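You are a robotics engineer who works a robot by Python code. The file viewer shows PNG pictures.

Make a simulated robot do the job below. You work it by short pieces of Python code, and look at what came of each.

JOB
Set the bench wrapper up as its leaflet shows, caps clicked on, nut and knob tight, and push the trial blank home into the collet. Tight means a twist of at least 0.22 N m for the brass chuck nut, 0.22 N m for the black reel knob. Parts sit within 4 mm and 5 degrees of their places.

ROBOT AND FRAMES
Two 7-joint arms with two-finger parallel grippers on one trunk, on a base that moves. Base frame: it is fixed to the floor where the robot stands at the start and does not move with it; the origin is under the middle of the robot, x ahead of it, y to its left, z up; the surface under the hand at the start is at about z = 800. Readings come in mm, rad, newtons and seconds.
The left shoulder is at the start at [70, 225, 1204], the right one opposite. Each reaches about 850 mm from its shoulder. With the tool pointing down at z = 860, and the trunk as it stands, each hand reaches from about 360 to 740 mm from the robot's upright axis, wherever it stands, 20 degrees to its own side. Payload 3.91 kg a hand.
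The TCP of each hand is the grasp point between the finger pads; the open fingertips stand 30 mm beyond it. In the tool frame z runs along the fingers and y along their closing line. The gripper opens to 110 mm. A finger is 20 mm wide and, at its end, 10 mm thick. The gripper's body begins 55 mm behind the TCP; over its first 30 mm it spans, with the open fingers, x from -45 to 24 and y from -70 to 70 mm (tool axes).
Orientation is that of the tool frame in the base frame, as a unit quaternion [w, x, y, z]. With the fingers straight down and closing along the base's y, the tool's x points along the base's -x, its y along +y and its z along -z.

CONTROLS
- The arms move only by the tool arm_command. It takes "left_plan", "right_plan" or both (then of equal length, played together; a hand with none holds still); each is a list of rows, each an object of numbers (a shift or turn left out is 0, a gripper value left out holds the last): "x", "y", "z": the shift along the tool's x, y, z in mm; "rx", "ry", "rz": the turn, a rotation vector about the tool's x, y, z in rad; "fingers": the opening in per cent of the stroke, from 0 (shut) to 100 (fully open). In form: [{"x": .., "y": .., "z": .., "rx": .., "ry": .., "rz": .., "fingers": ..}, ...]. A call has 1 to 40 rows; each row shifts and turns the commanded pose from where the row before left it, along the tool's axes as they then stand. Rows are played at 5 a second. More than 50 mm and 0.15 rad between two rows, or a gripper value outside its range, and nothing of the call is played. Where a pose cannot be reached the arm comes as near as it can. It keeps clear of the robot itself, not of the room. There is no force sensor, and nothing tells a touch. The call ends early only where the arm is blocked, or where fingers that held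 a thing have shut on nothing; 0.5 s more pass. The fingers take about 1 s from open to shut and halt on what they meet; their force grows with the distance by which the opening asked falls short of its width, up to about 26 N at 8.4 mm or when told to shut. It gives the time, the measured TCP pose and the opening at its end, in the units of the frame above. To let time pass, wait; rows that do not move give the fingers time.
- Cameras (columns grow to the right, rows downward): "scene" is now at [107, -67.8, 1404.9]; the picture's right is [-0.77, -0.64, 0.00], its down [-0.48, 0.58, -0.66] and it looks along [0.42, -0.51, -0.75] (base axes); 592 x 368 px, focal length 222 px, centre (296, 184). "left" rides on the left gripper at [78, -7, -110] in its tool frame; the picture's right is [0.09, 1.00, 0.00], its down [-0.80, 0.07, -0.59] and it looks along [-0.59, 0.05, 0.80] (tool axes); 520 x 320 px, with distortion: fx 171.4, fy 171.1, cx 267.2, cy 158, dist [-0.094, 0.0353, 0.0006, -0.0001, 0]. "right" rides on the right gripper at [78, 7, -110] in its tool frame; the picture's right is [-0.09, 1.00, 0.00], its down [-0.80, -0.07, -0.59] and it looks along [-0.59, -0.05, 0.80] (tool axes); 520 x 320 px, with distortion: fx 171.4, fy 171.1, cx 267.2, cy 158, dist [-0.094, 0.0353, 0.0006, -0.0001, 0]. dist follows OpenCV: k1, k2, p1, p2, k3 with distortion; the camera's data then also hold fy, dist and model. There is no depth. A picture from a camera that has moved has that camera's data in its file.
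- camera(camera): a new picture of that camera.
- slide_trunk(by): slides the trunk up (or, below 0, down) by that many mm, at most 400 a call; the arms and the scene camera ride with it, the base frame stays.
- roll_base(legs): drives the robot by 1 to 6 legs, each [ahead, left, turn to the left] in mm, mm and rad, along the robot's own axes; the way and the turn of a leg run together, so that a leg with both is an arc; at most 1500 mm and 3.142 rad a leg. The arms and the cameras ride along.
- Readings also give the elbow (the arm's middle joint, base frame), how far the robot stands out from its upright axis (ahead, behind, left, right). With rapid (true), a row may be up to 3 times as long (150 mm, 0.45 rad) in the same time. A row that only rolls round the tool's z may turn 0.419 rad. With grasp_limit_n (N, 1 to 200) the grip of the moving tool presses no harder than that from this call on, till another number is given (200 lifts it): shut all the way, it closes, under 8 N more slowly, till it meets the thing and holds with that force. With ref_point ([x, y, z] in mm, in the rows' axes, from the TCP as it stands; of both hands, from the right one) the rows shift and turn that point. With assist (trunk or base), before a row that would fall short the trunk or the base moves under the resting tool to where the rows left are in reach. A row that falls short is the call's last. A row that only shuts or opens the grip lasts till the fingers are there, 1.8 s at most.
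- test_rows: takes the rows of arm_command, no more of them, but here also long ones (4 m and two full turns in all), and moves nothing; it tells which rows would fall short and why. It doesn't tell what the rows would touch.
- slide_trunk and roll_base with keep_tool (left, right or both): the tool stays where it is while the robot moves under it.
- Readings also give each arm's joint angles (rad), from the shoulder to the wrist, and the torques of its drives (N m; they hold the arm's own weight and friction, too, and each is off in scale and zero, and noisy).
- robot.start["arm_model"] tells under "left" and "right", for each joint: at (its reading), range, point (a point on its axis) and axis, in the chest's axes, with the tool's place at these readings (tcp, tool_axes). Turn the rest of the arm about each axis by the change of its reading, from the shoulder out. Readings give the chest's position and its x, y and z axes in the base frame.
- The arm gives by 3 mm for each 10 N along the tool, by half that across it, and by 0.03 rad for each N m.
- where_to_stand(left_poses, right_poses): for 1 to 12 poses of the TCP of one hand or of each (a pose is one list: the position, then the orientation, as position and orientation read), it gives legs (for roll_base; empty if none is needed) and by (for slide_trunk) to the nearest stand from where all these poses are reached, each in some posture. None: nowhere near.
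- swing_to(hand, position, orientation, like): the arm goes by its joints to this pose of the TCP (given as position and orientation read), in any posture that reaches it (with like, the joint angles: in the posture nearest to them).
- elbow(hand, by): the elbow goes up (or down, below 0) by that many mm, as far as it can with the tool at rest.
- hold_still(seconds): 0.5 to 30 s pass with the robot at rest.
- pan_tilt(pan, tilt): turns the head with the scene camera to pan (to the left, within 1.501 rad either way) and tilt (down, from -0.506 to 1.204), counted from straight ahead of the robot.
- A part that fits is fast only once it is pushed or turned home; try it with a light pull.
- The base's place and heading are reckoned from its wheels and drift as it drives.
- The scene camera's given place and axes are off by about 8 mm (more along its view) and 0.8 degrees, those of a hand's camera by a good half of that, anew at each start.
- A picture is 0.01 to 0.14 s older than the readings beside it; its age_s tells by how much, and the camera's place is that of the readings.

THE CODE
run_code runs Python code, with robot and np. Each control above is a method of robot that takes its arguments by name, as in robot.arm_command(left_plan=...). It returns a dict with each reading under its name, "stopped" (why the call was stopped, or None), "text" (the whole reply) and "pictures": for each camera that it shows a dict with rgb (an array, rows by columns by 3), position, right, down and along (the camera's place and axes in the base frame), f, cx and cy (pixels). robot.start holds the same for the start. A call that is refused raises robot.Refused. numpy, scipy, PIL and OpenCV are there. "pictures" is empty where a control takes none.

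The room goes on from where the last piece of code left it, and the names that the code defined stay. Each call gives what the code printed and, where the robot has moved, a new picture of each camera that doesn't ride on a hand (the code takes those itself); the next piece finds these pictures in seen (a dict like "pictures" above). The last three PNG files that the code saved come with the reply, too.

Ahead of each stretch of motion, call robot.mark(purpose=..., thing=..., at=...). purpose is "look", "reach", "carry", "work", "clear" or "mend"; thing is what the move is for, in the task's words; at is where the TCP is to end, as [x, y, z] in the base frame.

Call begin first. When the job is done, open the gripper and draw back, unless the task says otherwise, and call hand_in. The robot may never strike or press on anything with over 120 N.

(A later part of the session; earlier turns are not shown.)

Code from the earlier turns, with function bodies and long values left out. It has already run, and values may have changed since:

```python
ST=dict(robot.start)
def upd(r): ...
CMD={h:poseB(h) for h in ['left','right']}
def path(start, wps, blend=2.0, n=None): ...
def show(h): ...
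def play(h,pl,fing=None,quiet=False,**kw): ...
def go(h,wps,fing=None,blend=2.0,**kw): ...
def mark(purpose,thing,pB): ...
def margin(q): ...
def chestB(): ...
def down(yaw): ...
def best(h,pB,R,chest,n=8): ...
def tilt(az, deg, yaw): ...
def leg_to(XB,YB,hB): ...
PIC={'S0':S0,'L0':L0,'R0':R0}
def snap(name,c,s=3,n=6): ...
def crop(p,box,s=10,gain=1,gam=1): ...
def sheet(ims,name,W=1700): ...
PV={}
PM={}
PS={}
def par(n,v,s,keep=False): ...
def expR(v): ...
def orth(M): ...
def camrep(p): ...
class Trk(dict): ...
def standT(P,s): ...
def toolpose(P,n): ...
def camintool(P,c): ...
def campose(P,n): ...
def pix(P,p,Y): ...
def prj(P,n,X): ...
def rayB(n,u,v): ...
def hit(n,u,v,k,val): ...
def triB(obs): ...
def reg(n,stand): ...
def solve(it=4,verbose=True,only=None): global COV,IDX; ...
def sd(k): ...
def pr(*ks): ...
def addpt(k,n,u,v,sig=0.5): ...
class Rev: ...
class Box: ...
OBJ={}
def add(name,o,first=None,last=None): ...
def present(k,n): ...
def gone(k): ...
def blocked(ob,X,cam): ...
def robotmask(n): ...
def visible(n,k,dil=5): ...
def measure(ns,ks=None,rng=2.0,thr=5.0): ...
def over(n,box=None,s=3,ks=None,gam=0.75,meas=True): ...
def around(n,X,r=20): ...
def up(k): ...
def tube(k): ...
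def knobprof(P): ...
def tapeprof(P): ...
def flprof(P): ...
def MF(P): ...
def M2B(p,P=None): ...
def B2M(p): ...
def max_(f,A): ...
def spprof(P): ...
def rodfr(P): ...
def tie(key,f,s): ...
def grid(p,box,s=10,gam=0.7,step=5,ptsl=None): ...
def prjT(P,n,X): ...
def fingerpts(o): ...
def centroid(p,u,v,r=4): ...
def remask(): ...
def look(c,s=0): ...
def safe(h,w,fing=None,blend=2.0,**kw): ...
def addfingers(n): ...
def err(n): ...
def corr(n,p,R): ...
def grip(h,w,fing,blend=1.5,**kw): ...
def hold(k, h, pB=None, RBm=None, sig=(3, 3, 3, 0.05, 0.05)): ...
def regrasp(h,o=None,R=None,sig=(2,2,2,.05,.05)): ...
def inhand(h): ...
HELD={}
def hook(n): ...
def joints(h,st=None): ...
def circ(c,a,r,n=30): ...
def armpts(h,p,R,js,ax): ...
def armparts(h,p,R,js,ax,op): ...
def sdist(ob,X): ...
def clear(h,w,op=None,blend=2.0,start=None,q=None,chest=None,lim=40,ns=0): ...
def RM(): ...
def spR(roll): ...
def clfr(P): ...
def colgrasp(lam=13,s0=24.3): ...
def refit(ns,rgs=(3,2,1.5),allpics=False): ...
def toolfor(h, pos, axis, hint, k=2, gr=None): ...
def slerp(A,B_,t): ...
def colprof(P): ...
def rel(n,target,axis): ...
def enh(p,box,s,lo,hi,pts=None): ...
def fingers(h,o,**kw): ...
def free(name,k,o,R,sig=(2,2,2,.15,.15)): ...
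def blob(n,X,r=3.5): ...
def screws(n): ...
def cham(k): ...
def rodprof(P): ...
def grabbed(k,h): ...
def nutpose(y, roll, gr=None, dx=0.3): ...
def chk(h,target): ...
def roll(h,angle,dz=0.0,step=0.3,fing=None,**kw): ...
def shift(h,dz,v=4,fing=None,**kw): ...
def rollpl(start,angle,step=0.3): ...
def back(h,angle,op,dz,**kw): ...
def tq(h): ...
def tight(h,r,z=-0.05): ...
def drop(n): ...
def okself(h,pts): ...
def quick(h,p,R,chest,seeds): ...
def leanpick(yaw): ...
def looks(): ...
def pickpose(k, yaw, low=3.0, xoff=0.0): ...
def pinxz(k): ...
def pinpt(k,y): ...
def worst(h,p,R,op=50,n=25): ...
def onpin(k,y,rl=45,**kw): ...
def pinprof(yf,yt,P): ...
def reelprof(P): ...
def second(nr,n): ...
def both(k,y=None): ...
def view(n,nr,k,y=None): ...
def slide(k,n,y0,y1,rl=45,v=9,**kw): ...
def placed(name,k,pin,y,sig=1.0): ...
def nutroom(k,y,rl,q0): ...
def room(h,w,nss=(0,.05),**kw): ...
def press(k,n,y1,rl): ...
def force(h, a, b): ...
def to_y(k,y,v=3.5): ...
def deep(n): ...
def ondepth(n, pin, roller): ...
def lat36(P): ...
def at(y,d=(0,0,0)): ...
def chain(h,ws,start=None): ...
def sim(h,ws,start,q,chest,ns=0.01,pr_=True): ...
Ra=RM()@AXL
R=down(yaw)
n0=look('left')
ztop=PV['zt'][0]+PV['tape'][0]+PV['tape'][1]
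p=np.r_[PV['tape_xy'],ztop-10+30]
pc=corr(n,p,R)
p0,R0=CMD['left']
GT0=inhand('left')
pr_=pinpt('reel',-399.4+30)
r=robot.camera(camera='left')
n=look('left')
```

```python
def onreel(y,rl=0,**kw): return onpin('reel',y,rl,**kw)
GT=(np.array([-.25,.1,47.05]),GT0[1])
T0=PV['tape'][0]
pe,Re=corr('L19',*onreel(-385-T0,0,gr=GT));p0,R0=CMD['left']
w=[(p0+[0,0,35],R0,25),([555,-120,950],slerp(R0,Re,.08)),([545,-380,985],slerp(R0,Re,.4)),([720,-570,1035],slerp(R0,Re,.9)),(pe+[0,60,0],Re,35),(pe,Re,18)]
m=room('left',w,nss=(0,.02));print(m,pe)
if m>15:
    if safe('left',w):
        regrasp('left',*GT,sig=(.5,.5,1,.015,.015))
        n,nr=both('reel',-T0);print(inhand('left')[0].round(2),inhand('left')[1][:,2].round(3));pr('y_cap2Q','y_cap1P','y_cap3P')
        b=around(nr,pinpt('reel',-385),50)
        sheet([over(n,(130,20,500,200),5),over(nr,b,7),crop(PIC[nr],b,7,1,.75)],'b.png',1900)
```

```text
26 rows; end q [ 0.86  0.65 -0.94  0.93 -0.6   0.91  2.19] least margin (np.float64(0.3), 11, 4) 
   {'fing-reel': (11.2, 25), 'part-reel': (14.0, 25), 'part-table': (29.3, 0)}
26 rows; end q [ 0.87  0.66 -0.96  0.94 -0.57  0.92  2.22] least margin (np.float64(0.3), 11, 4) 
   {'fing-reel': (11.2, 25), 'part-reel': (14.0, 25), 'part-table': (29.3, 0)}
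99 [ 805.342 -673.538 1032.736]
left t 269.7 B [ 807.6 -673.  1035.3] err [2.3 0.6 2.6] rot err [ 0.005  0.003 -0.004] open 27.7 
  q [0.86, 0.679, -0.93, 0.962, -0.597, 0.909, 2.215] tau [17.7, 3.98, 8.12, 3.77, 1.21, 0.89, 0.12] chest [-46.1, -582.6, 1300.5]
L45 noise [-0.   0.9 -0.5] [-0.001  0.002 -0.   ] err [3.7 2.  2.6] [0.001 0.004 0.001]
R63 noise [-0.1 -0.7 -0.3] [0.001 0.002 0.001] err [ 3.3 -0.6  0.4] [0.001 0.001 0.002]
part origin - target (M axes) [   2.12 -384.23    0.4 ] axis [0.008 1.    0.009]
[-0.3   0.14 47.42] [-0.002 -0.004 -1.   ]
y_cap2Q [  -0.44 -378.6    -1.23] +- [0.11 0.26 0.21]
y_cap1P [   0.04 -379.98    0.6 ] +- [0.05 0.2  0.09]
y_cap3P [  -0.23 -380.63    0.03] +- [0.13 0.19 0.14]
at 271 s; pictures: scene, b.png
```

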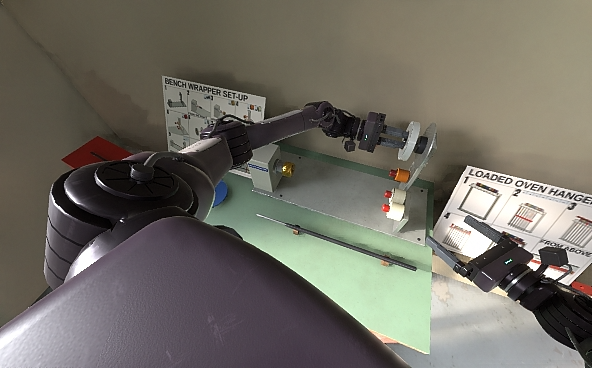

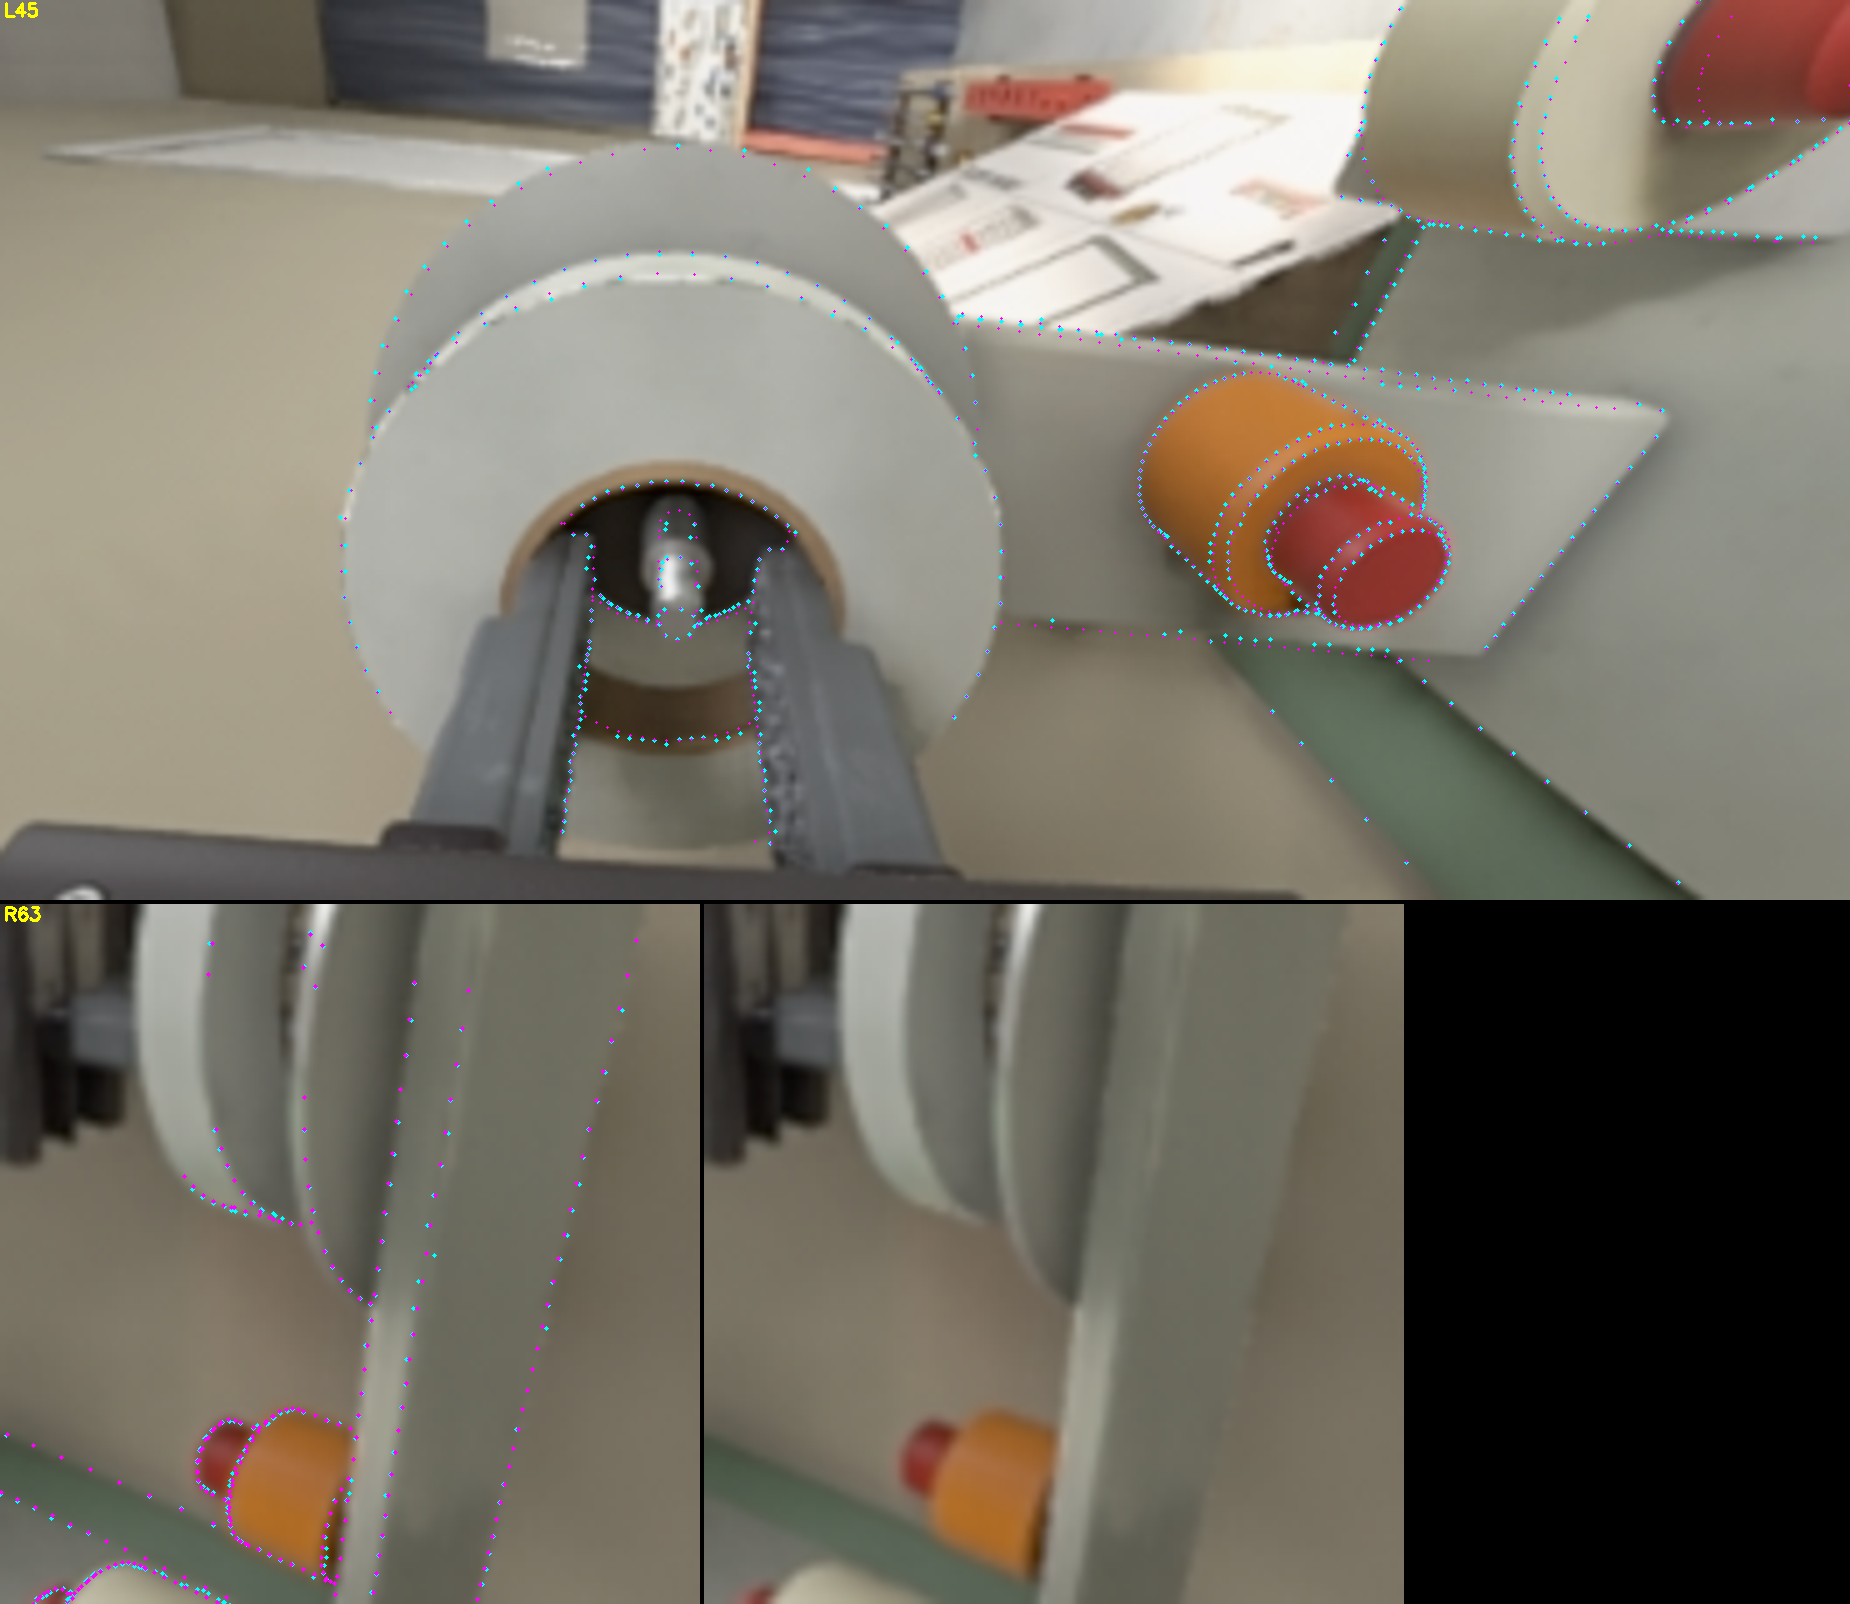

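```python
NREF=n;GR=inhand('left');FREE=dict(ST)
go('left',[(*corr(NREF,*onreel(-395-T0,0,gr=GR)),5),(*corr(NREF,*onreel(-408-T0,0,gr=GR)),3.5)],blend=1)
regrasp('left',*GR,sig=(.5,.5,1.5,.02,.02))
n,nr=both('reel',-T0);print(inhand('left')[0].round(2),inhand('left')[1][:,2].round(3),force('left',FREE,ST))
b=around(nr,pinpt('reel',-385),50)
sheet([over(n,(180,40,350,195),6),over(nr,b,7)],'b.png',1900)
```

```text
left t 274.7 B [ 803.5 -693.6 1034.3] err [0.9 3.7 2.4] rot err [ 0.004  0.009 -0.005] open 27.6 
  q [0.859, 0.635, -0.922, 0.955, -0.583, 0.873, 2.211] tau [19.45, 1.21, 7.5, 3.6, 1.51, 0.42, 0.11] chest [-46.5, -578.6, 1302.2]
L46 noise [0.3 0.5 0.3] [-0.001  0.001 -0.001] err [3.4 5.2 2.6] [ 0.003  0.01  -0.003]
R64 noise [-0.1 -0.6 -0.6] [0.    0.001 0.   ] err [3.2 0.3 1. ] [-0.     0.002  0.002]
part origin - target (M axes) [  -0.43 -404.86   -0.21] axis [0.001 1.    0.005]
[-0.35  0.18 47.49] [ 0.001 -0.007 -1.   ] [ 3.1 -6.1 -1.3]
at 276 s; pictures: scene, b.png
```

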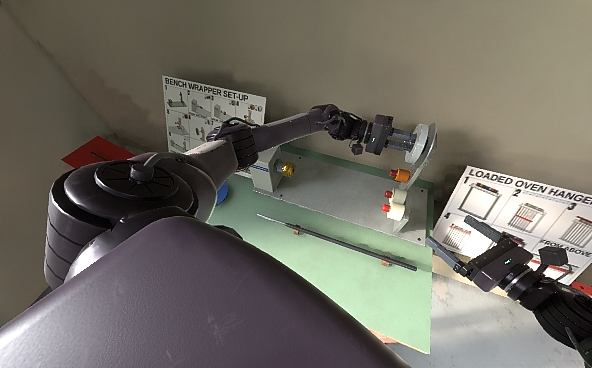

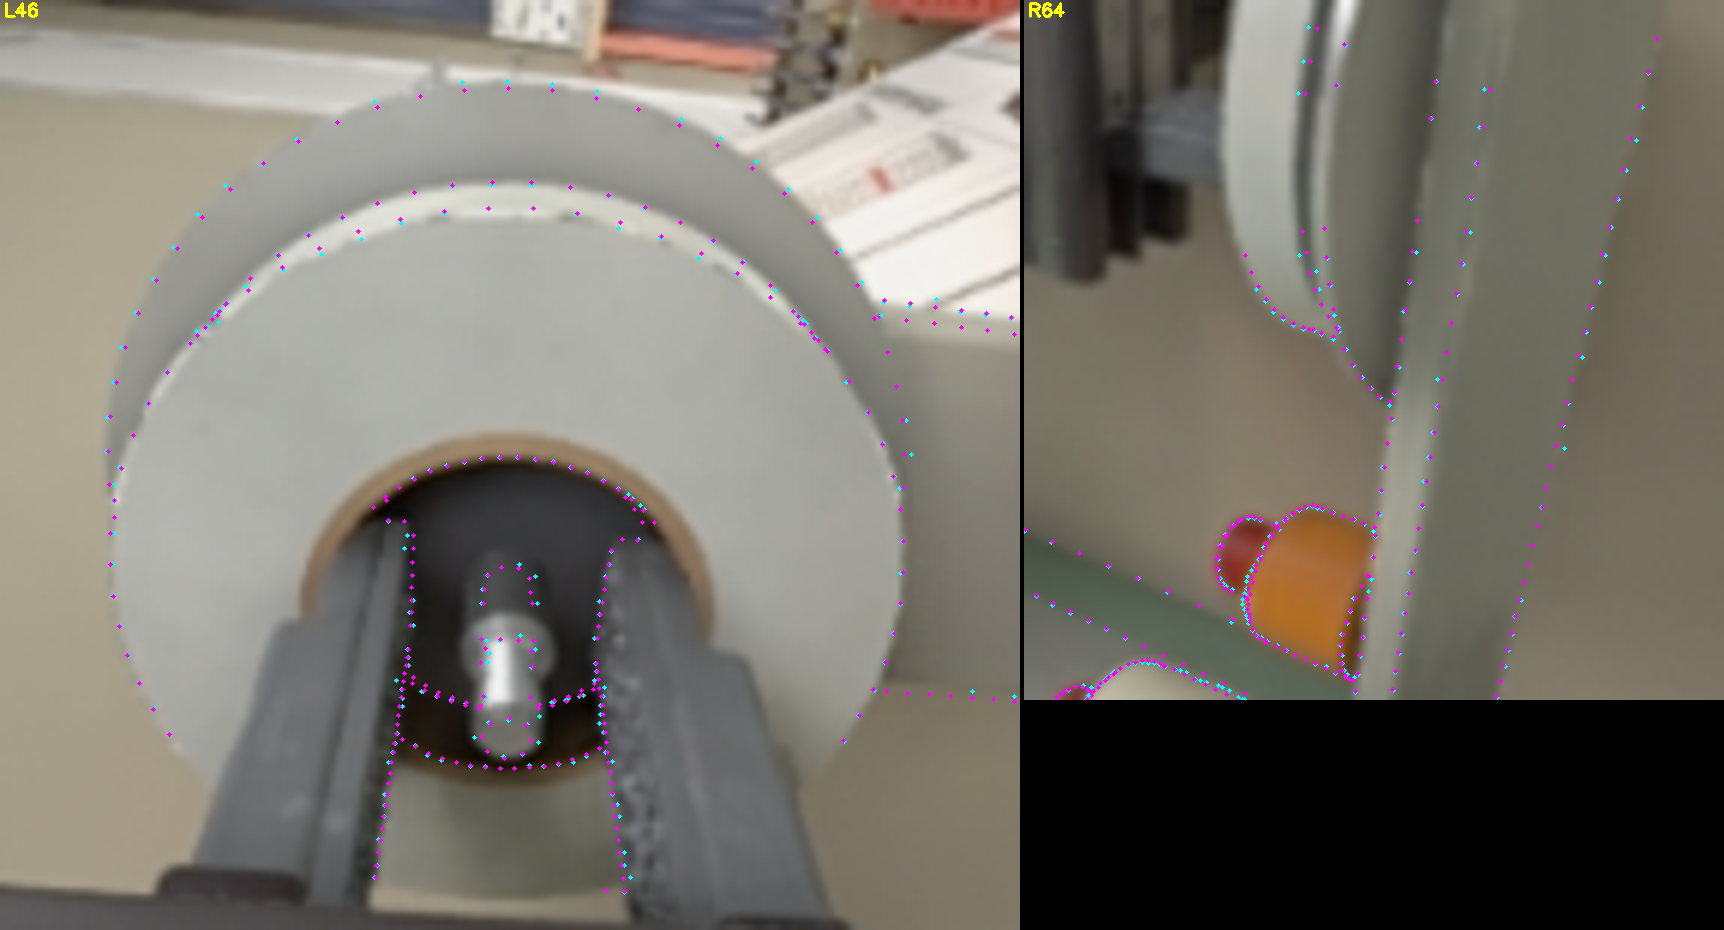

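```python
o_,R_=OBJ['h_'+n].fr(PV)
p1,R1=corr(NREF,*onreel(-404.5-T0,0,gr=GR))
mark('work','tape roll: change to its face and push it home on the hub',pinpt('reel',-370))
play('left',[CMD['left'],(p1,R1)],{0:18})
HELD.pop('left');free('tape2','tape',o_,R_,sig=(1,3,2,.15,.15))
n,nr=both('reel');refit([n,nr],(3,2,1.5));o_,R_=OBJ['tape2'].fr(PV);print((B2M(o_+R_[:,2]*T0)).round(1),(R_[:,2]@RM()).round(3))
sheet([over(n,(180,40,350,195),6),over(nr,b,7)],'b.png',1900)
```

```text
left t 277.3 B [ 803.5 -693.5 1034. ] err [0.8 0.3 2. ] rot err [ 0.003 -0.001 -0.001] open 17.9 
  q [0.848, 0.642, -0.913, 0.967, -0.579, 0.867, 2.206] tau [18.38, 2.6, 7.91, 4.65, 1.16, 1.09, 0.22] chest [-46.1, -580.7, 1301.3]
L47 noise [ 0.6  0.5 -0.2] [-0.001  0.002 -0.001] err [3.2 1.9 2.3] [0.002 0.001 0.002]
R65 noise [ 0.1  0.5 -0.2] [-0.     0.001 -0.   ] err [ 3.5 -0.9  0.4] [0.001 0.001 0.001]
L47 noise [ 0.7  0.5 -0.2] [-0.001  0.003 -0.001] err [3.3 1.9 2.3] [0.002 0.002 0.002]
R65 noise [ 0.1  0.5 -0.2] [-0.     0.001 -0.   ] err [ 3.5 -0.9  0.3] [0.001 0.001 0.001]
[ 121.  -406.5 1034.8] [-0.001  0.997 -0.076]
at 277 s; pictures: scene, b.png
```

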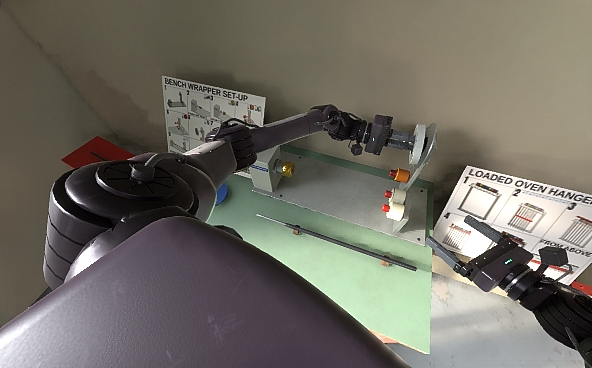

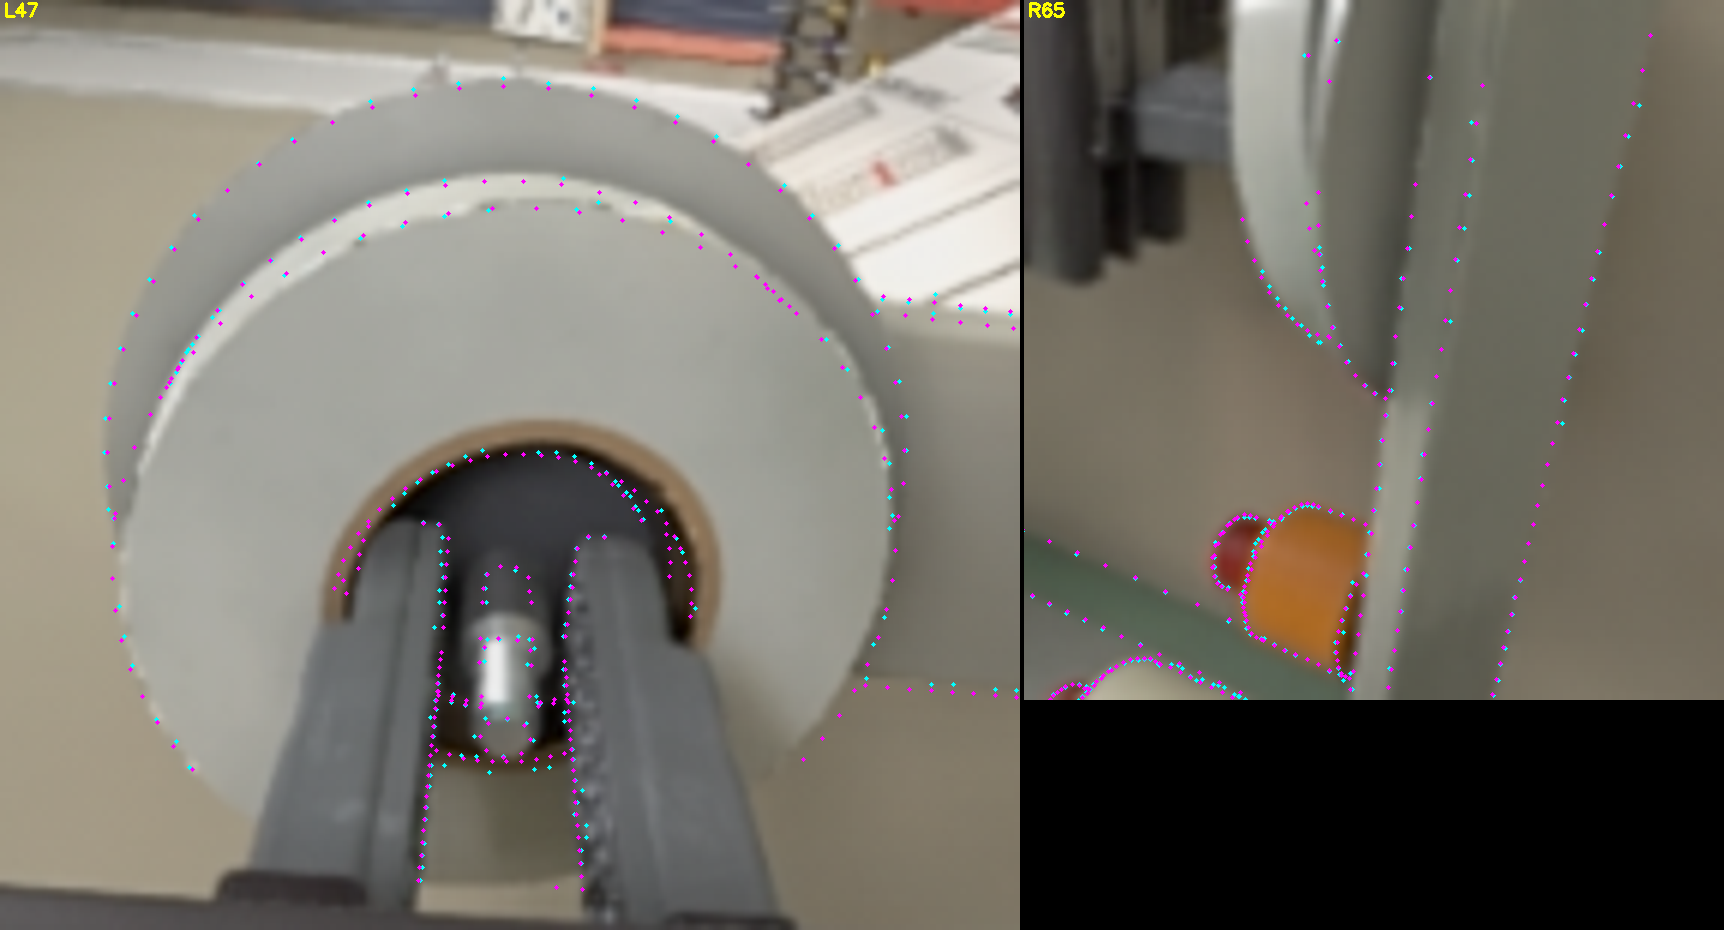

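```python
def tipat(y,nref): return corr(nref,pinpt('reel',y+29.9),Ra)
NREF=n;FREE=dict(ST)
pl=path(CMD['left'],[(*tipat(-376,NREF),9)],1);k=len(pl)
pl+=[pl[-1]]
pl+=path(pl[-1],[(*tipat(-383,NREF),6),(*tipat(-402.5,NREF),4)],1)
play('left',pl,{k:70})
gone('tape2');placed('tapeP','tape','reel',-417.8-T0,2.0)
n,nr=both('reel');pr('y_tapeP','reel');print(force('left',FREE,ST),B2M(toolpose(PV,n)[0])-[0,29.9,0])
sheet([over(n,(180,40,350,195),6),over(nr,b,7)],'b.png',1900)
```

```text
left t 281.0 B [ 804.3 -692.6 1035.7] err [1.  6.  3.4] rot err [-0.001  0.003  0.003] open 69.6 
  q [0.857, 0.63, -0.909, 0.951, -0.593, 0.866, 2.201] tau [18.93, 0.54, 6.85, 4.13, 1.21, 0.53, 0.1] chest [-45.3, -579.4, 1301.2]
L48 noise [ 0.8  0.5 -0.7] [ 0.     0.003 -0.002] err [3.8 6.5 3. ] [-0.001  0.005  0.004]
R66 noise [ 0.2 -0.5 -0. ] [0.001 0.001 0.   ] err [3.2 0.8 1.1] [-0.001  0.001  0.002]
y_tapeP [  -0.64 -427.55   -0.37] +- [0.12 0.3  0.1 ]
reel [ 121.14 1034.59 -417.82   64.95    3.     24.87   18.45 -362.39    3.03] +- [0.08 0.11 0.19 0.04 1.   0.02 0.04 0.19 0.03]
[ 2.3 -4.6 -2.4] [ 121.587 -397.927 1035.319]
at 281 s; pictures: scene, b.png
```

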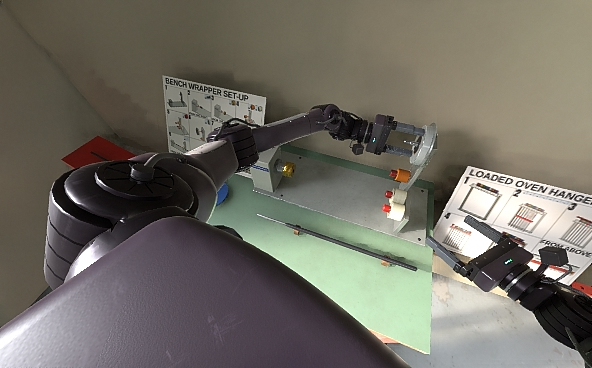

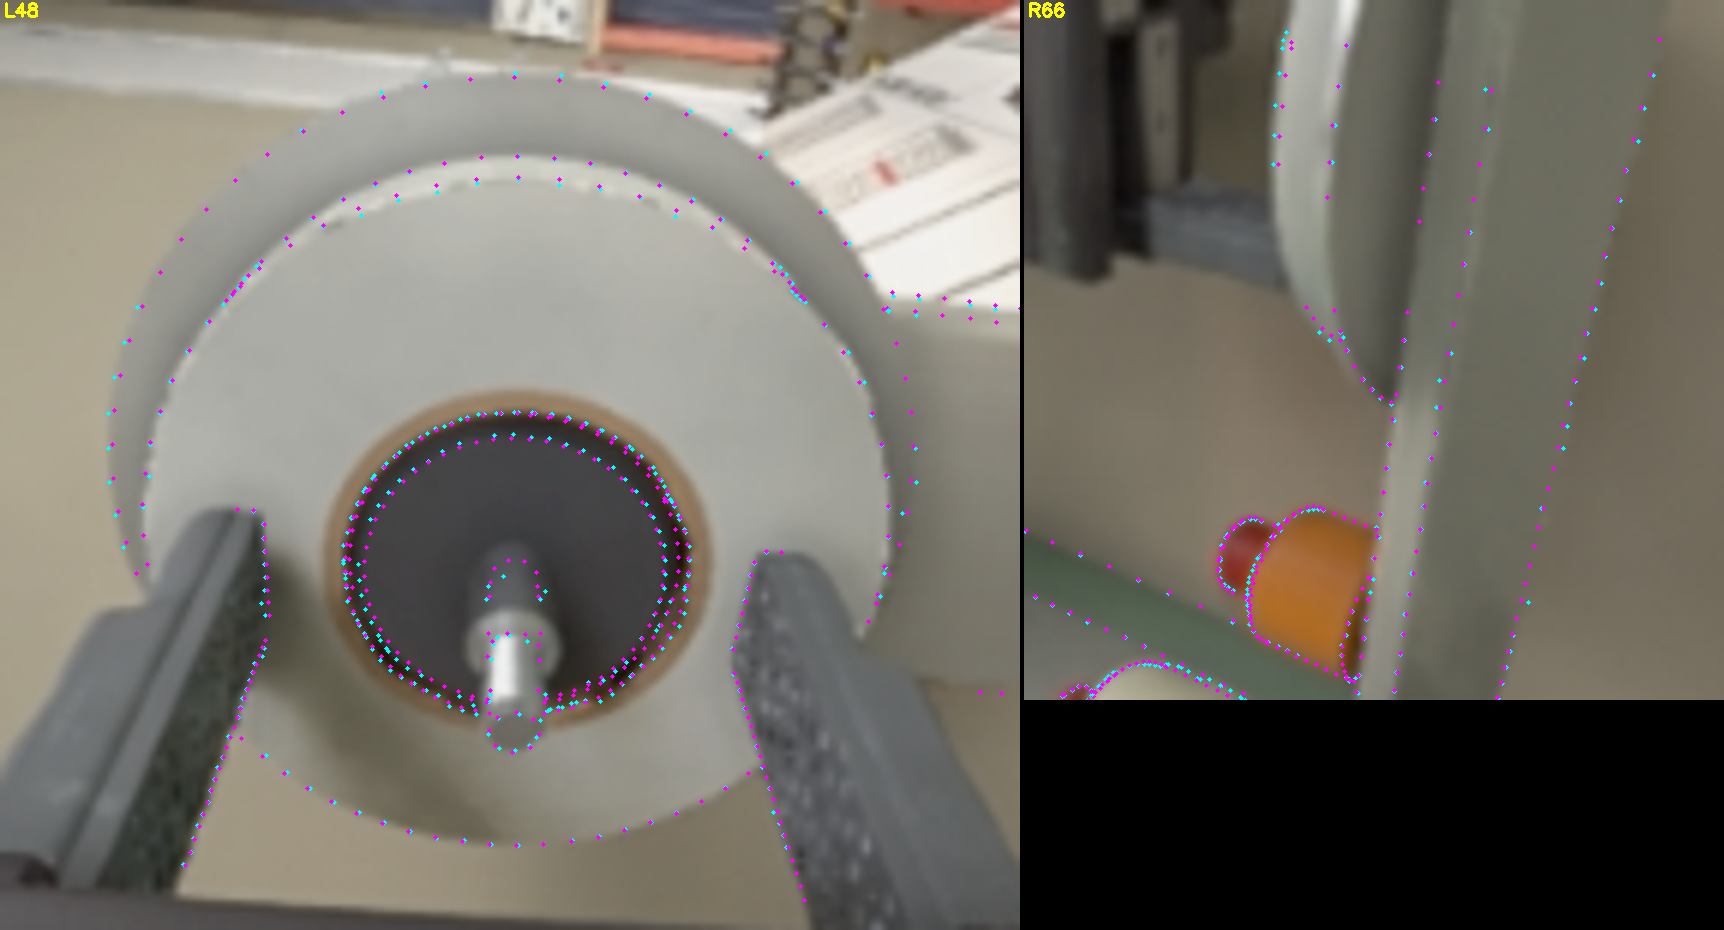

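```python
yaw=0.0;R=down(yaw);fz=PV['zt'][0]+PV['flange'][0]+PV['flange'][1]
p=np.r_[PV['flange_xy'],fz+4+30];pre=corr('L41',p+[0,0,42],R);p0,R0=CMD['left']
w=[(p0+[0,55,0],R0,25),([730,-570,1035],slerp(R,R0,.9)),([550,-390,985],slerp(R,R0,.4)),(pre[0]+[-8,-50,45],R),(*pre,25)]
m=room('left',w,nss=(0,.02));print(m)
if m>15:
    mark('reach','blue flange',p)
    if safe('left',w,fing={5:50}):
        n=look('left');screws(n);nr=look('right');screws(nr);refit([n,nr]);pr('flange','flange_xy','y_tapeP')
        PV['studsh'][0]=PM['studsh'][0]=5.4;PV['reel'][8]=PM['reel'][8]=3.6
        refit(['L45','L46','L48'],(1.2,1));pr('studsh','reel')
        b=around('L48',pinpt('reel',-380),22)
        sheet([over(n,(170,20,360,190),5),over('L48',b,10),crop(PIC['L48'],b,10,1,.6)],'a.png',1900)
```

```text
21 rows; end q [-0.35  2.04 -0.9   1.75 -0.26  0.26  2.19] least margin (np.float64(0.3), 11, 4) 
   {'fing-tapeP': (1.6, 0), 'fing-reel': (8.9, 0), 'fing-post': (26.3, 0)}
21 rows; end q [-0.22  1.99 -0.96  1.74 -0.35  0.25  2.13] least margin (np.float64(0.3), 11, 4) 
   {'fing-tapeP': (1.6, 0), 'fing-reel': (8.9, 0), 'fing-post': (26.3, 0)}
99
left t 286.1 B [ 569.5 -104.6  891.5] err [1.3 0.2 4.5] rot err [-0.004  0.003  0.003] open 50.3 
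  q [-0.117, 1.977, -1.004, 1.735, -0.412, 0.25, 2.093] tau [4.04, 15.34, 3.54, -3.33, -0.04, -0.1, 0.15] chest [-46.1, -578.4, 1301.3]
L49 noise [-0.9 -0.4  0.4] [-0.001  0.001  0.002] err [ 0.1 -0.8  4.4] [-0.006  0.004  0.01 ]
R67 noise [ 1.1 -0.5 -0.1] [ 0.     0.002 -0.   ] err [3.2 0.4 0.7] [-0.     0.002  0.001]
flange [10.27  2.93 65.02 19.1  16.48  5.99] +- [0.98 0.98 0.04 0.05 0.03 0.05]
flange_xy [ 567.1  -104.85] +- [0.21 0.22]
y_tapeP [  -0.7  -427.03   -0.5 ] +- [0.1  0.27 0.09]
L45 noise [ 0.1  0.8 -0.6] [-0.001  0.003 -0.   ] err [3.9 2.  2.5] [0.001 0.005 0.001]
L46 noise [0.4 0.5 0.2] [-0.001  0.002 -0.001] err [3.5 5.3 2.5] [ 0.003  0.01  -0.003]
L48 noise [ 0.9  0.8 -0.8] [-0.001  0.004 -0.001] err [4.  6.8 2.9] [-0.002  0.006  0.005]
studsh [ 4.0214 20.3609  2.5505] +- [0.0391 0.0774 0.0234]
reel [ 121.16 1034.61 -417.84   64.98    3.     24.88   18.45 -362.4     3.22] +- [0.08 0.11 0.19 0.04 1.   0.02 0.04 0.19 0.03]
at 286 s; pictures: scene, a.png
```

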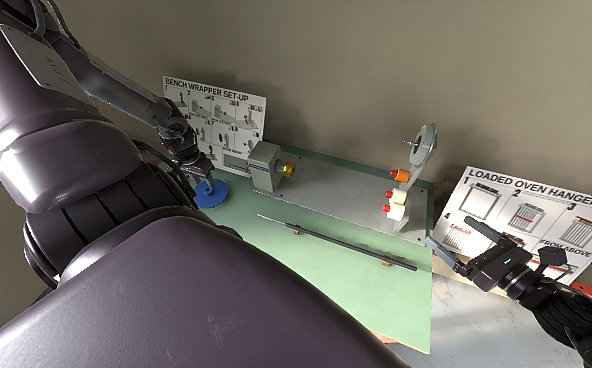

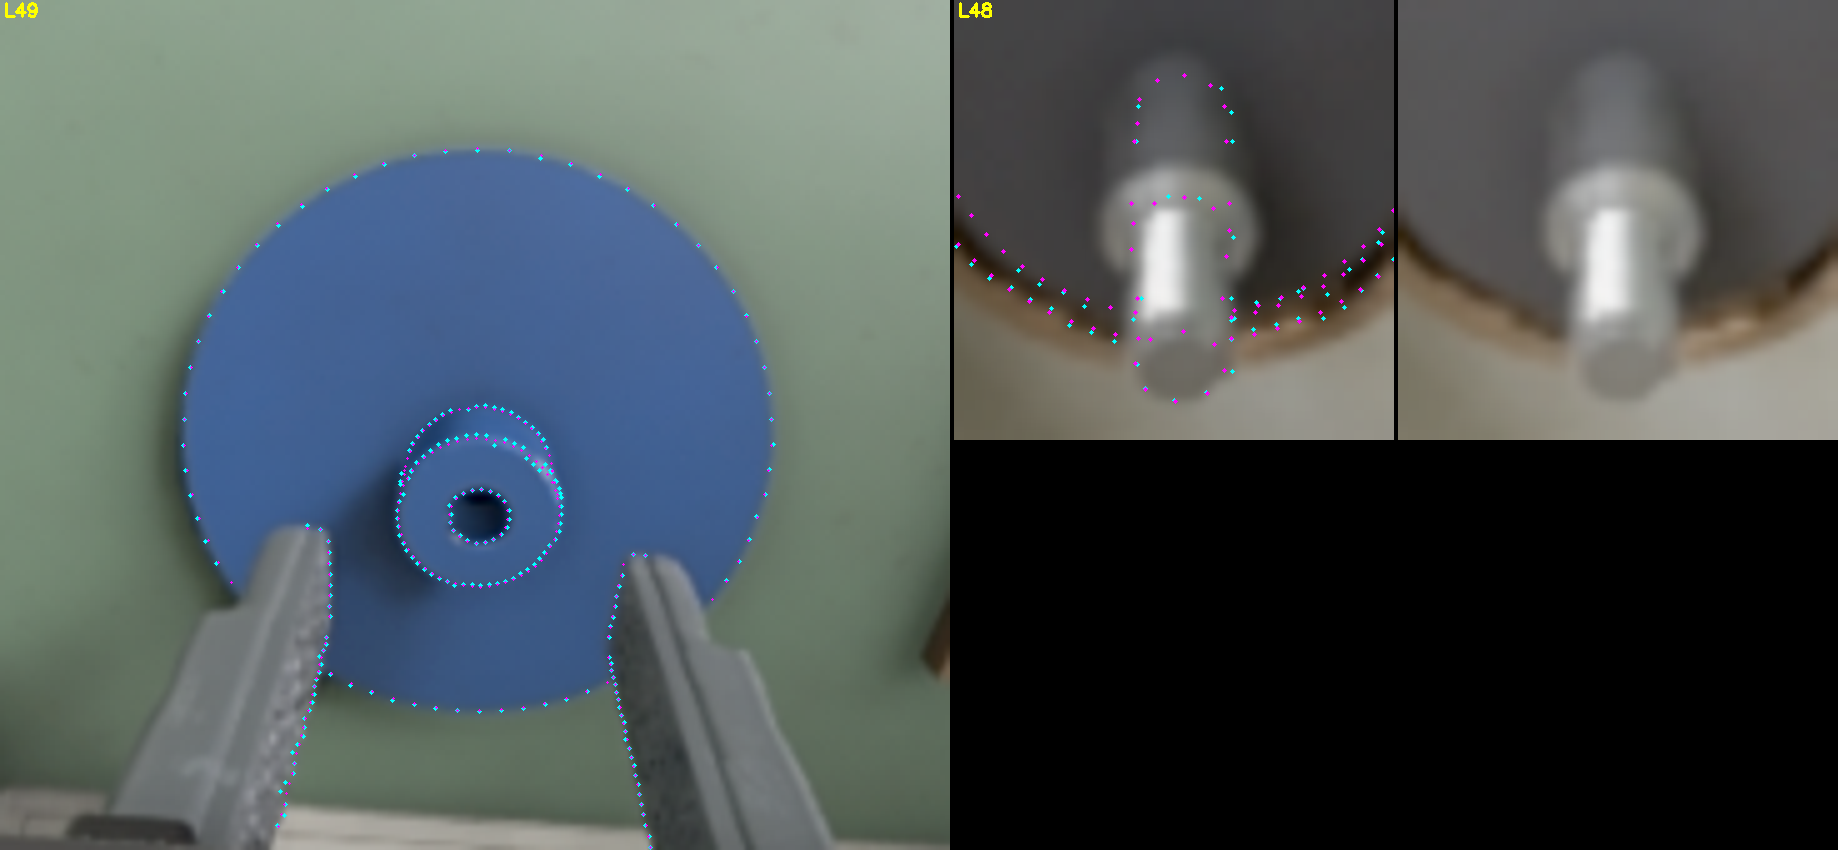

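```python
PV['studsh'][0]=PM['studsh'][0]=6;PS['studsh'][0]=.005;PV['reel'][8]=PM['reel'][8]=3.8;PS['reel'][8]=.005
fz=PV['zt'][0]+PV['flange'][0]+PV['flange'][1]
p=np.r_[PV['flange_xy'],fz+5+30];pc=corr(n,p,R)
mark('reach','blue flange',pc[0])
grip('left',[(pc[0]+[0,0,14],pc[1],18),(*pc,9)],0)
n=grabbed('flange','left');GF=inhand('left');F0=PV['flange'][0]
sheet([over(n,(170,30,360,195),6)],'a.png',1900)
pe,Re=corr('L45',*onreel(-352-F0,0,gr=GF));p0,R0=CMD['left']
w=[(p0+[0,0,50],R0,25),([550,-190,950],slerp(R0,Re,.08)),([545,-390,990],slerp(R0,Re,.4)),([720,-555,1035],slerp(R0,Re,.9)),(pe+[0,45,0],Re,35),(pe,Re,18)]
m=room('left',w,nss=(0,.02));print(m,pe)
```

```text
left t 288.7 B [ 568.2 -105.2  846.6] err [ 1.2 -1.1  1.9] rot err [-0.004  0.004 -0.003] open 33.1 
  q [-0.157, 1.833, -0.958, 1.635, -0.442, 0.195, 2.04] tau [4.13, 16.49, 3.34, -3.03, 0.08, 0.09, 0.12] chest [-46.0, -578.3, 1301.3]
L50 noise [-0.   0.1  0.6] [-0.     0.     0.001] err [-0.2 -0.9  2.8] [-0.004  0.006  0.007]
in hand [-0.46 -0.1  46.44] [ 0.009  0.004 -1.   ]
22 rows; end q [ 0.83  0.73 -0.92  0.98 -0.6   0.95  2.2 ] least margin (np.float64(0.29), 8, 4) 
   {'part-reel': (9.4, 21), 'part-table': (13.3, 0), 'fing-reel': (19.2, 21), 'fing-table': (20.1, 0)}
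22 rows; end q [ 0.83  0.73 -0.93  0.98 -0.59  0.95  2.2 ] least margin (np.float64(0.29), 8, 4) 
   {'part-reel': (9.4, 21), 'part-table': (13.3, 0), 'fing-reel': (19.2, 21), 'fing-table': (20.1, 0)}
99 [ 803.305 -641.91  1032.288]
at 289 s; pictures: scene, a.png
```

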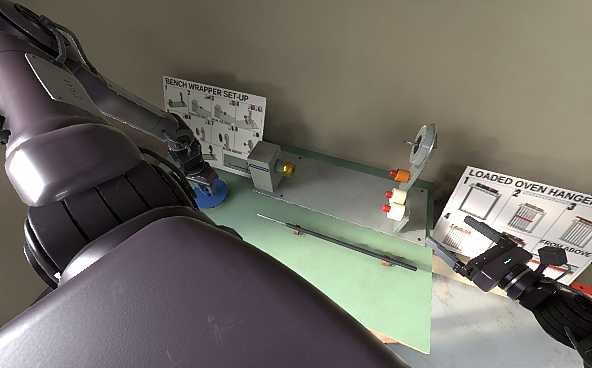

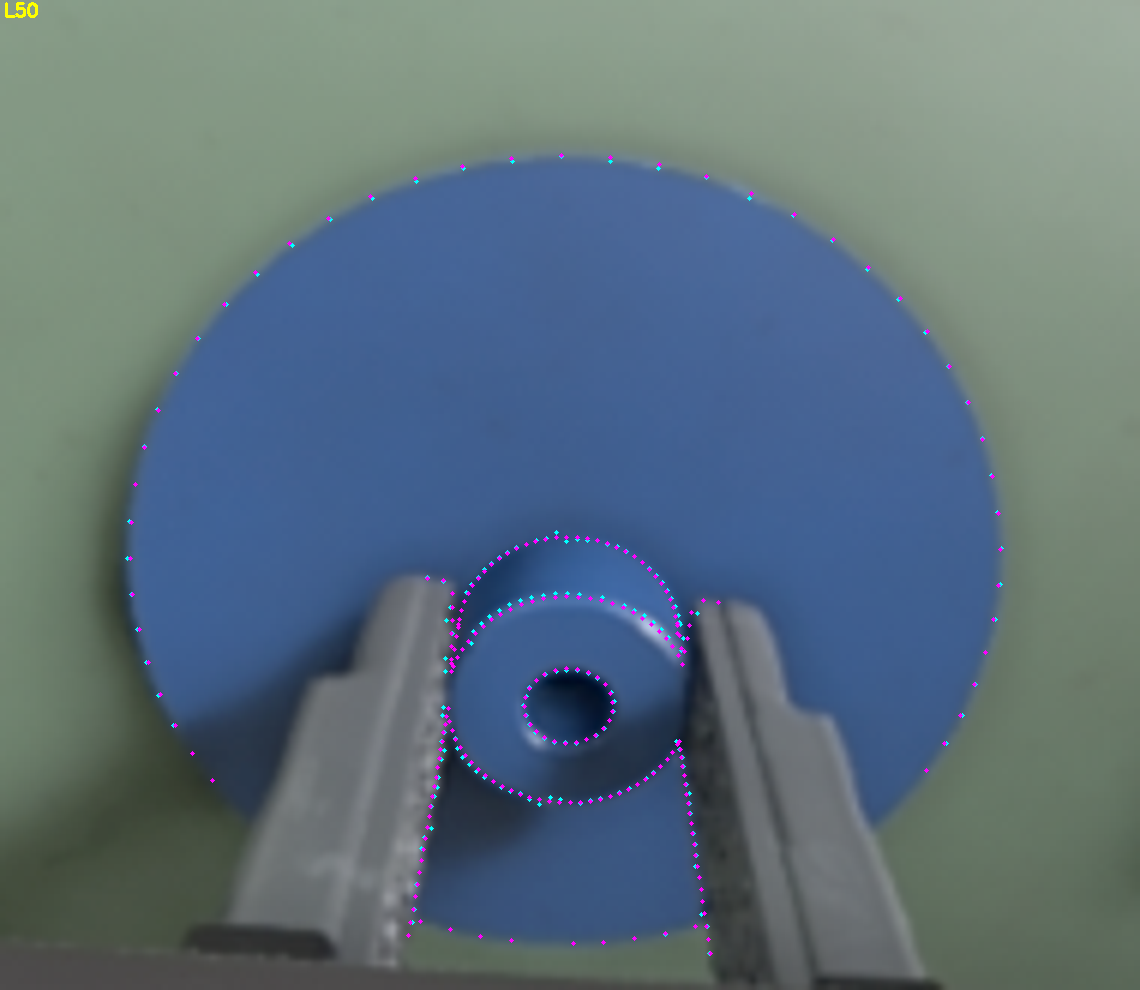

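```python
mark('carry','blue flange onto the reel stud',corr('L45',*onreel(-398.5-F0,0,gr=GF))[0])
if safe('left',w):
    regrasp('left',*GF,sig=(.5,.3,.7,.015,.015))
    n,nr=both('reel',-F0);print(inhand('left')[0].round(2),inhand('left')[1][:,2].round(3));pr('y_cap2Q','y_cap1P','y_cap3P')
    b=around(nr,pinpt('reel',-375),50)
    sheet([over(n,(150,0,520,200),5),over(nr,b,7),crop(PIC[nr],b,7,1,.75)],'b.png',1900)
```

```text
left t 293.6 B [ 805.5 -642.1 1035. ] err [ 2.2 -0.2  2.7] rot err [ 0.004 -0.001  0.003] open 33.1 
  q [0.831, 0.742, -0.909, 0.991, -0.616, 0.944, 2.194] tau [17.45, 5.45, 8.54, 3.64, 1.15, 0.99, 0.19] chest [-46.2, -581.5, 1301.9]
L51 noise [ 0.9  0.7 -0.8] [-0.001  0.001  0.002] err [4.8 0.9 2.1] [0.004 0.002 0.007]
R68 noise [ 0.  -0.2  0.3] [ 0.001  0.001 -0.   ] err [ 3.3 -0.2  0.3] [0.    0.001 0.002]
part origin - target (M axes) [   1.58 -353.05   -0.62] axis [-0.016  1.     0.004]
[-0.8  -0.03 46.46] [ 0.02   0.003 -1.   ]
y_cap2Q [  -0.37 -380.52   -0.01] +- [0.07 0.21 0.11]
y_cap1P [   0.02 -379.9     0.57] +- [0.05 0.19 0.08]
y_cap3P [  -0.16 -380.57   -0.01] +- [0.13 0.18 0.13]
at 294 s; pictures: scene, b.png
```

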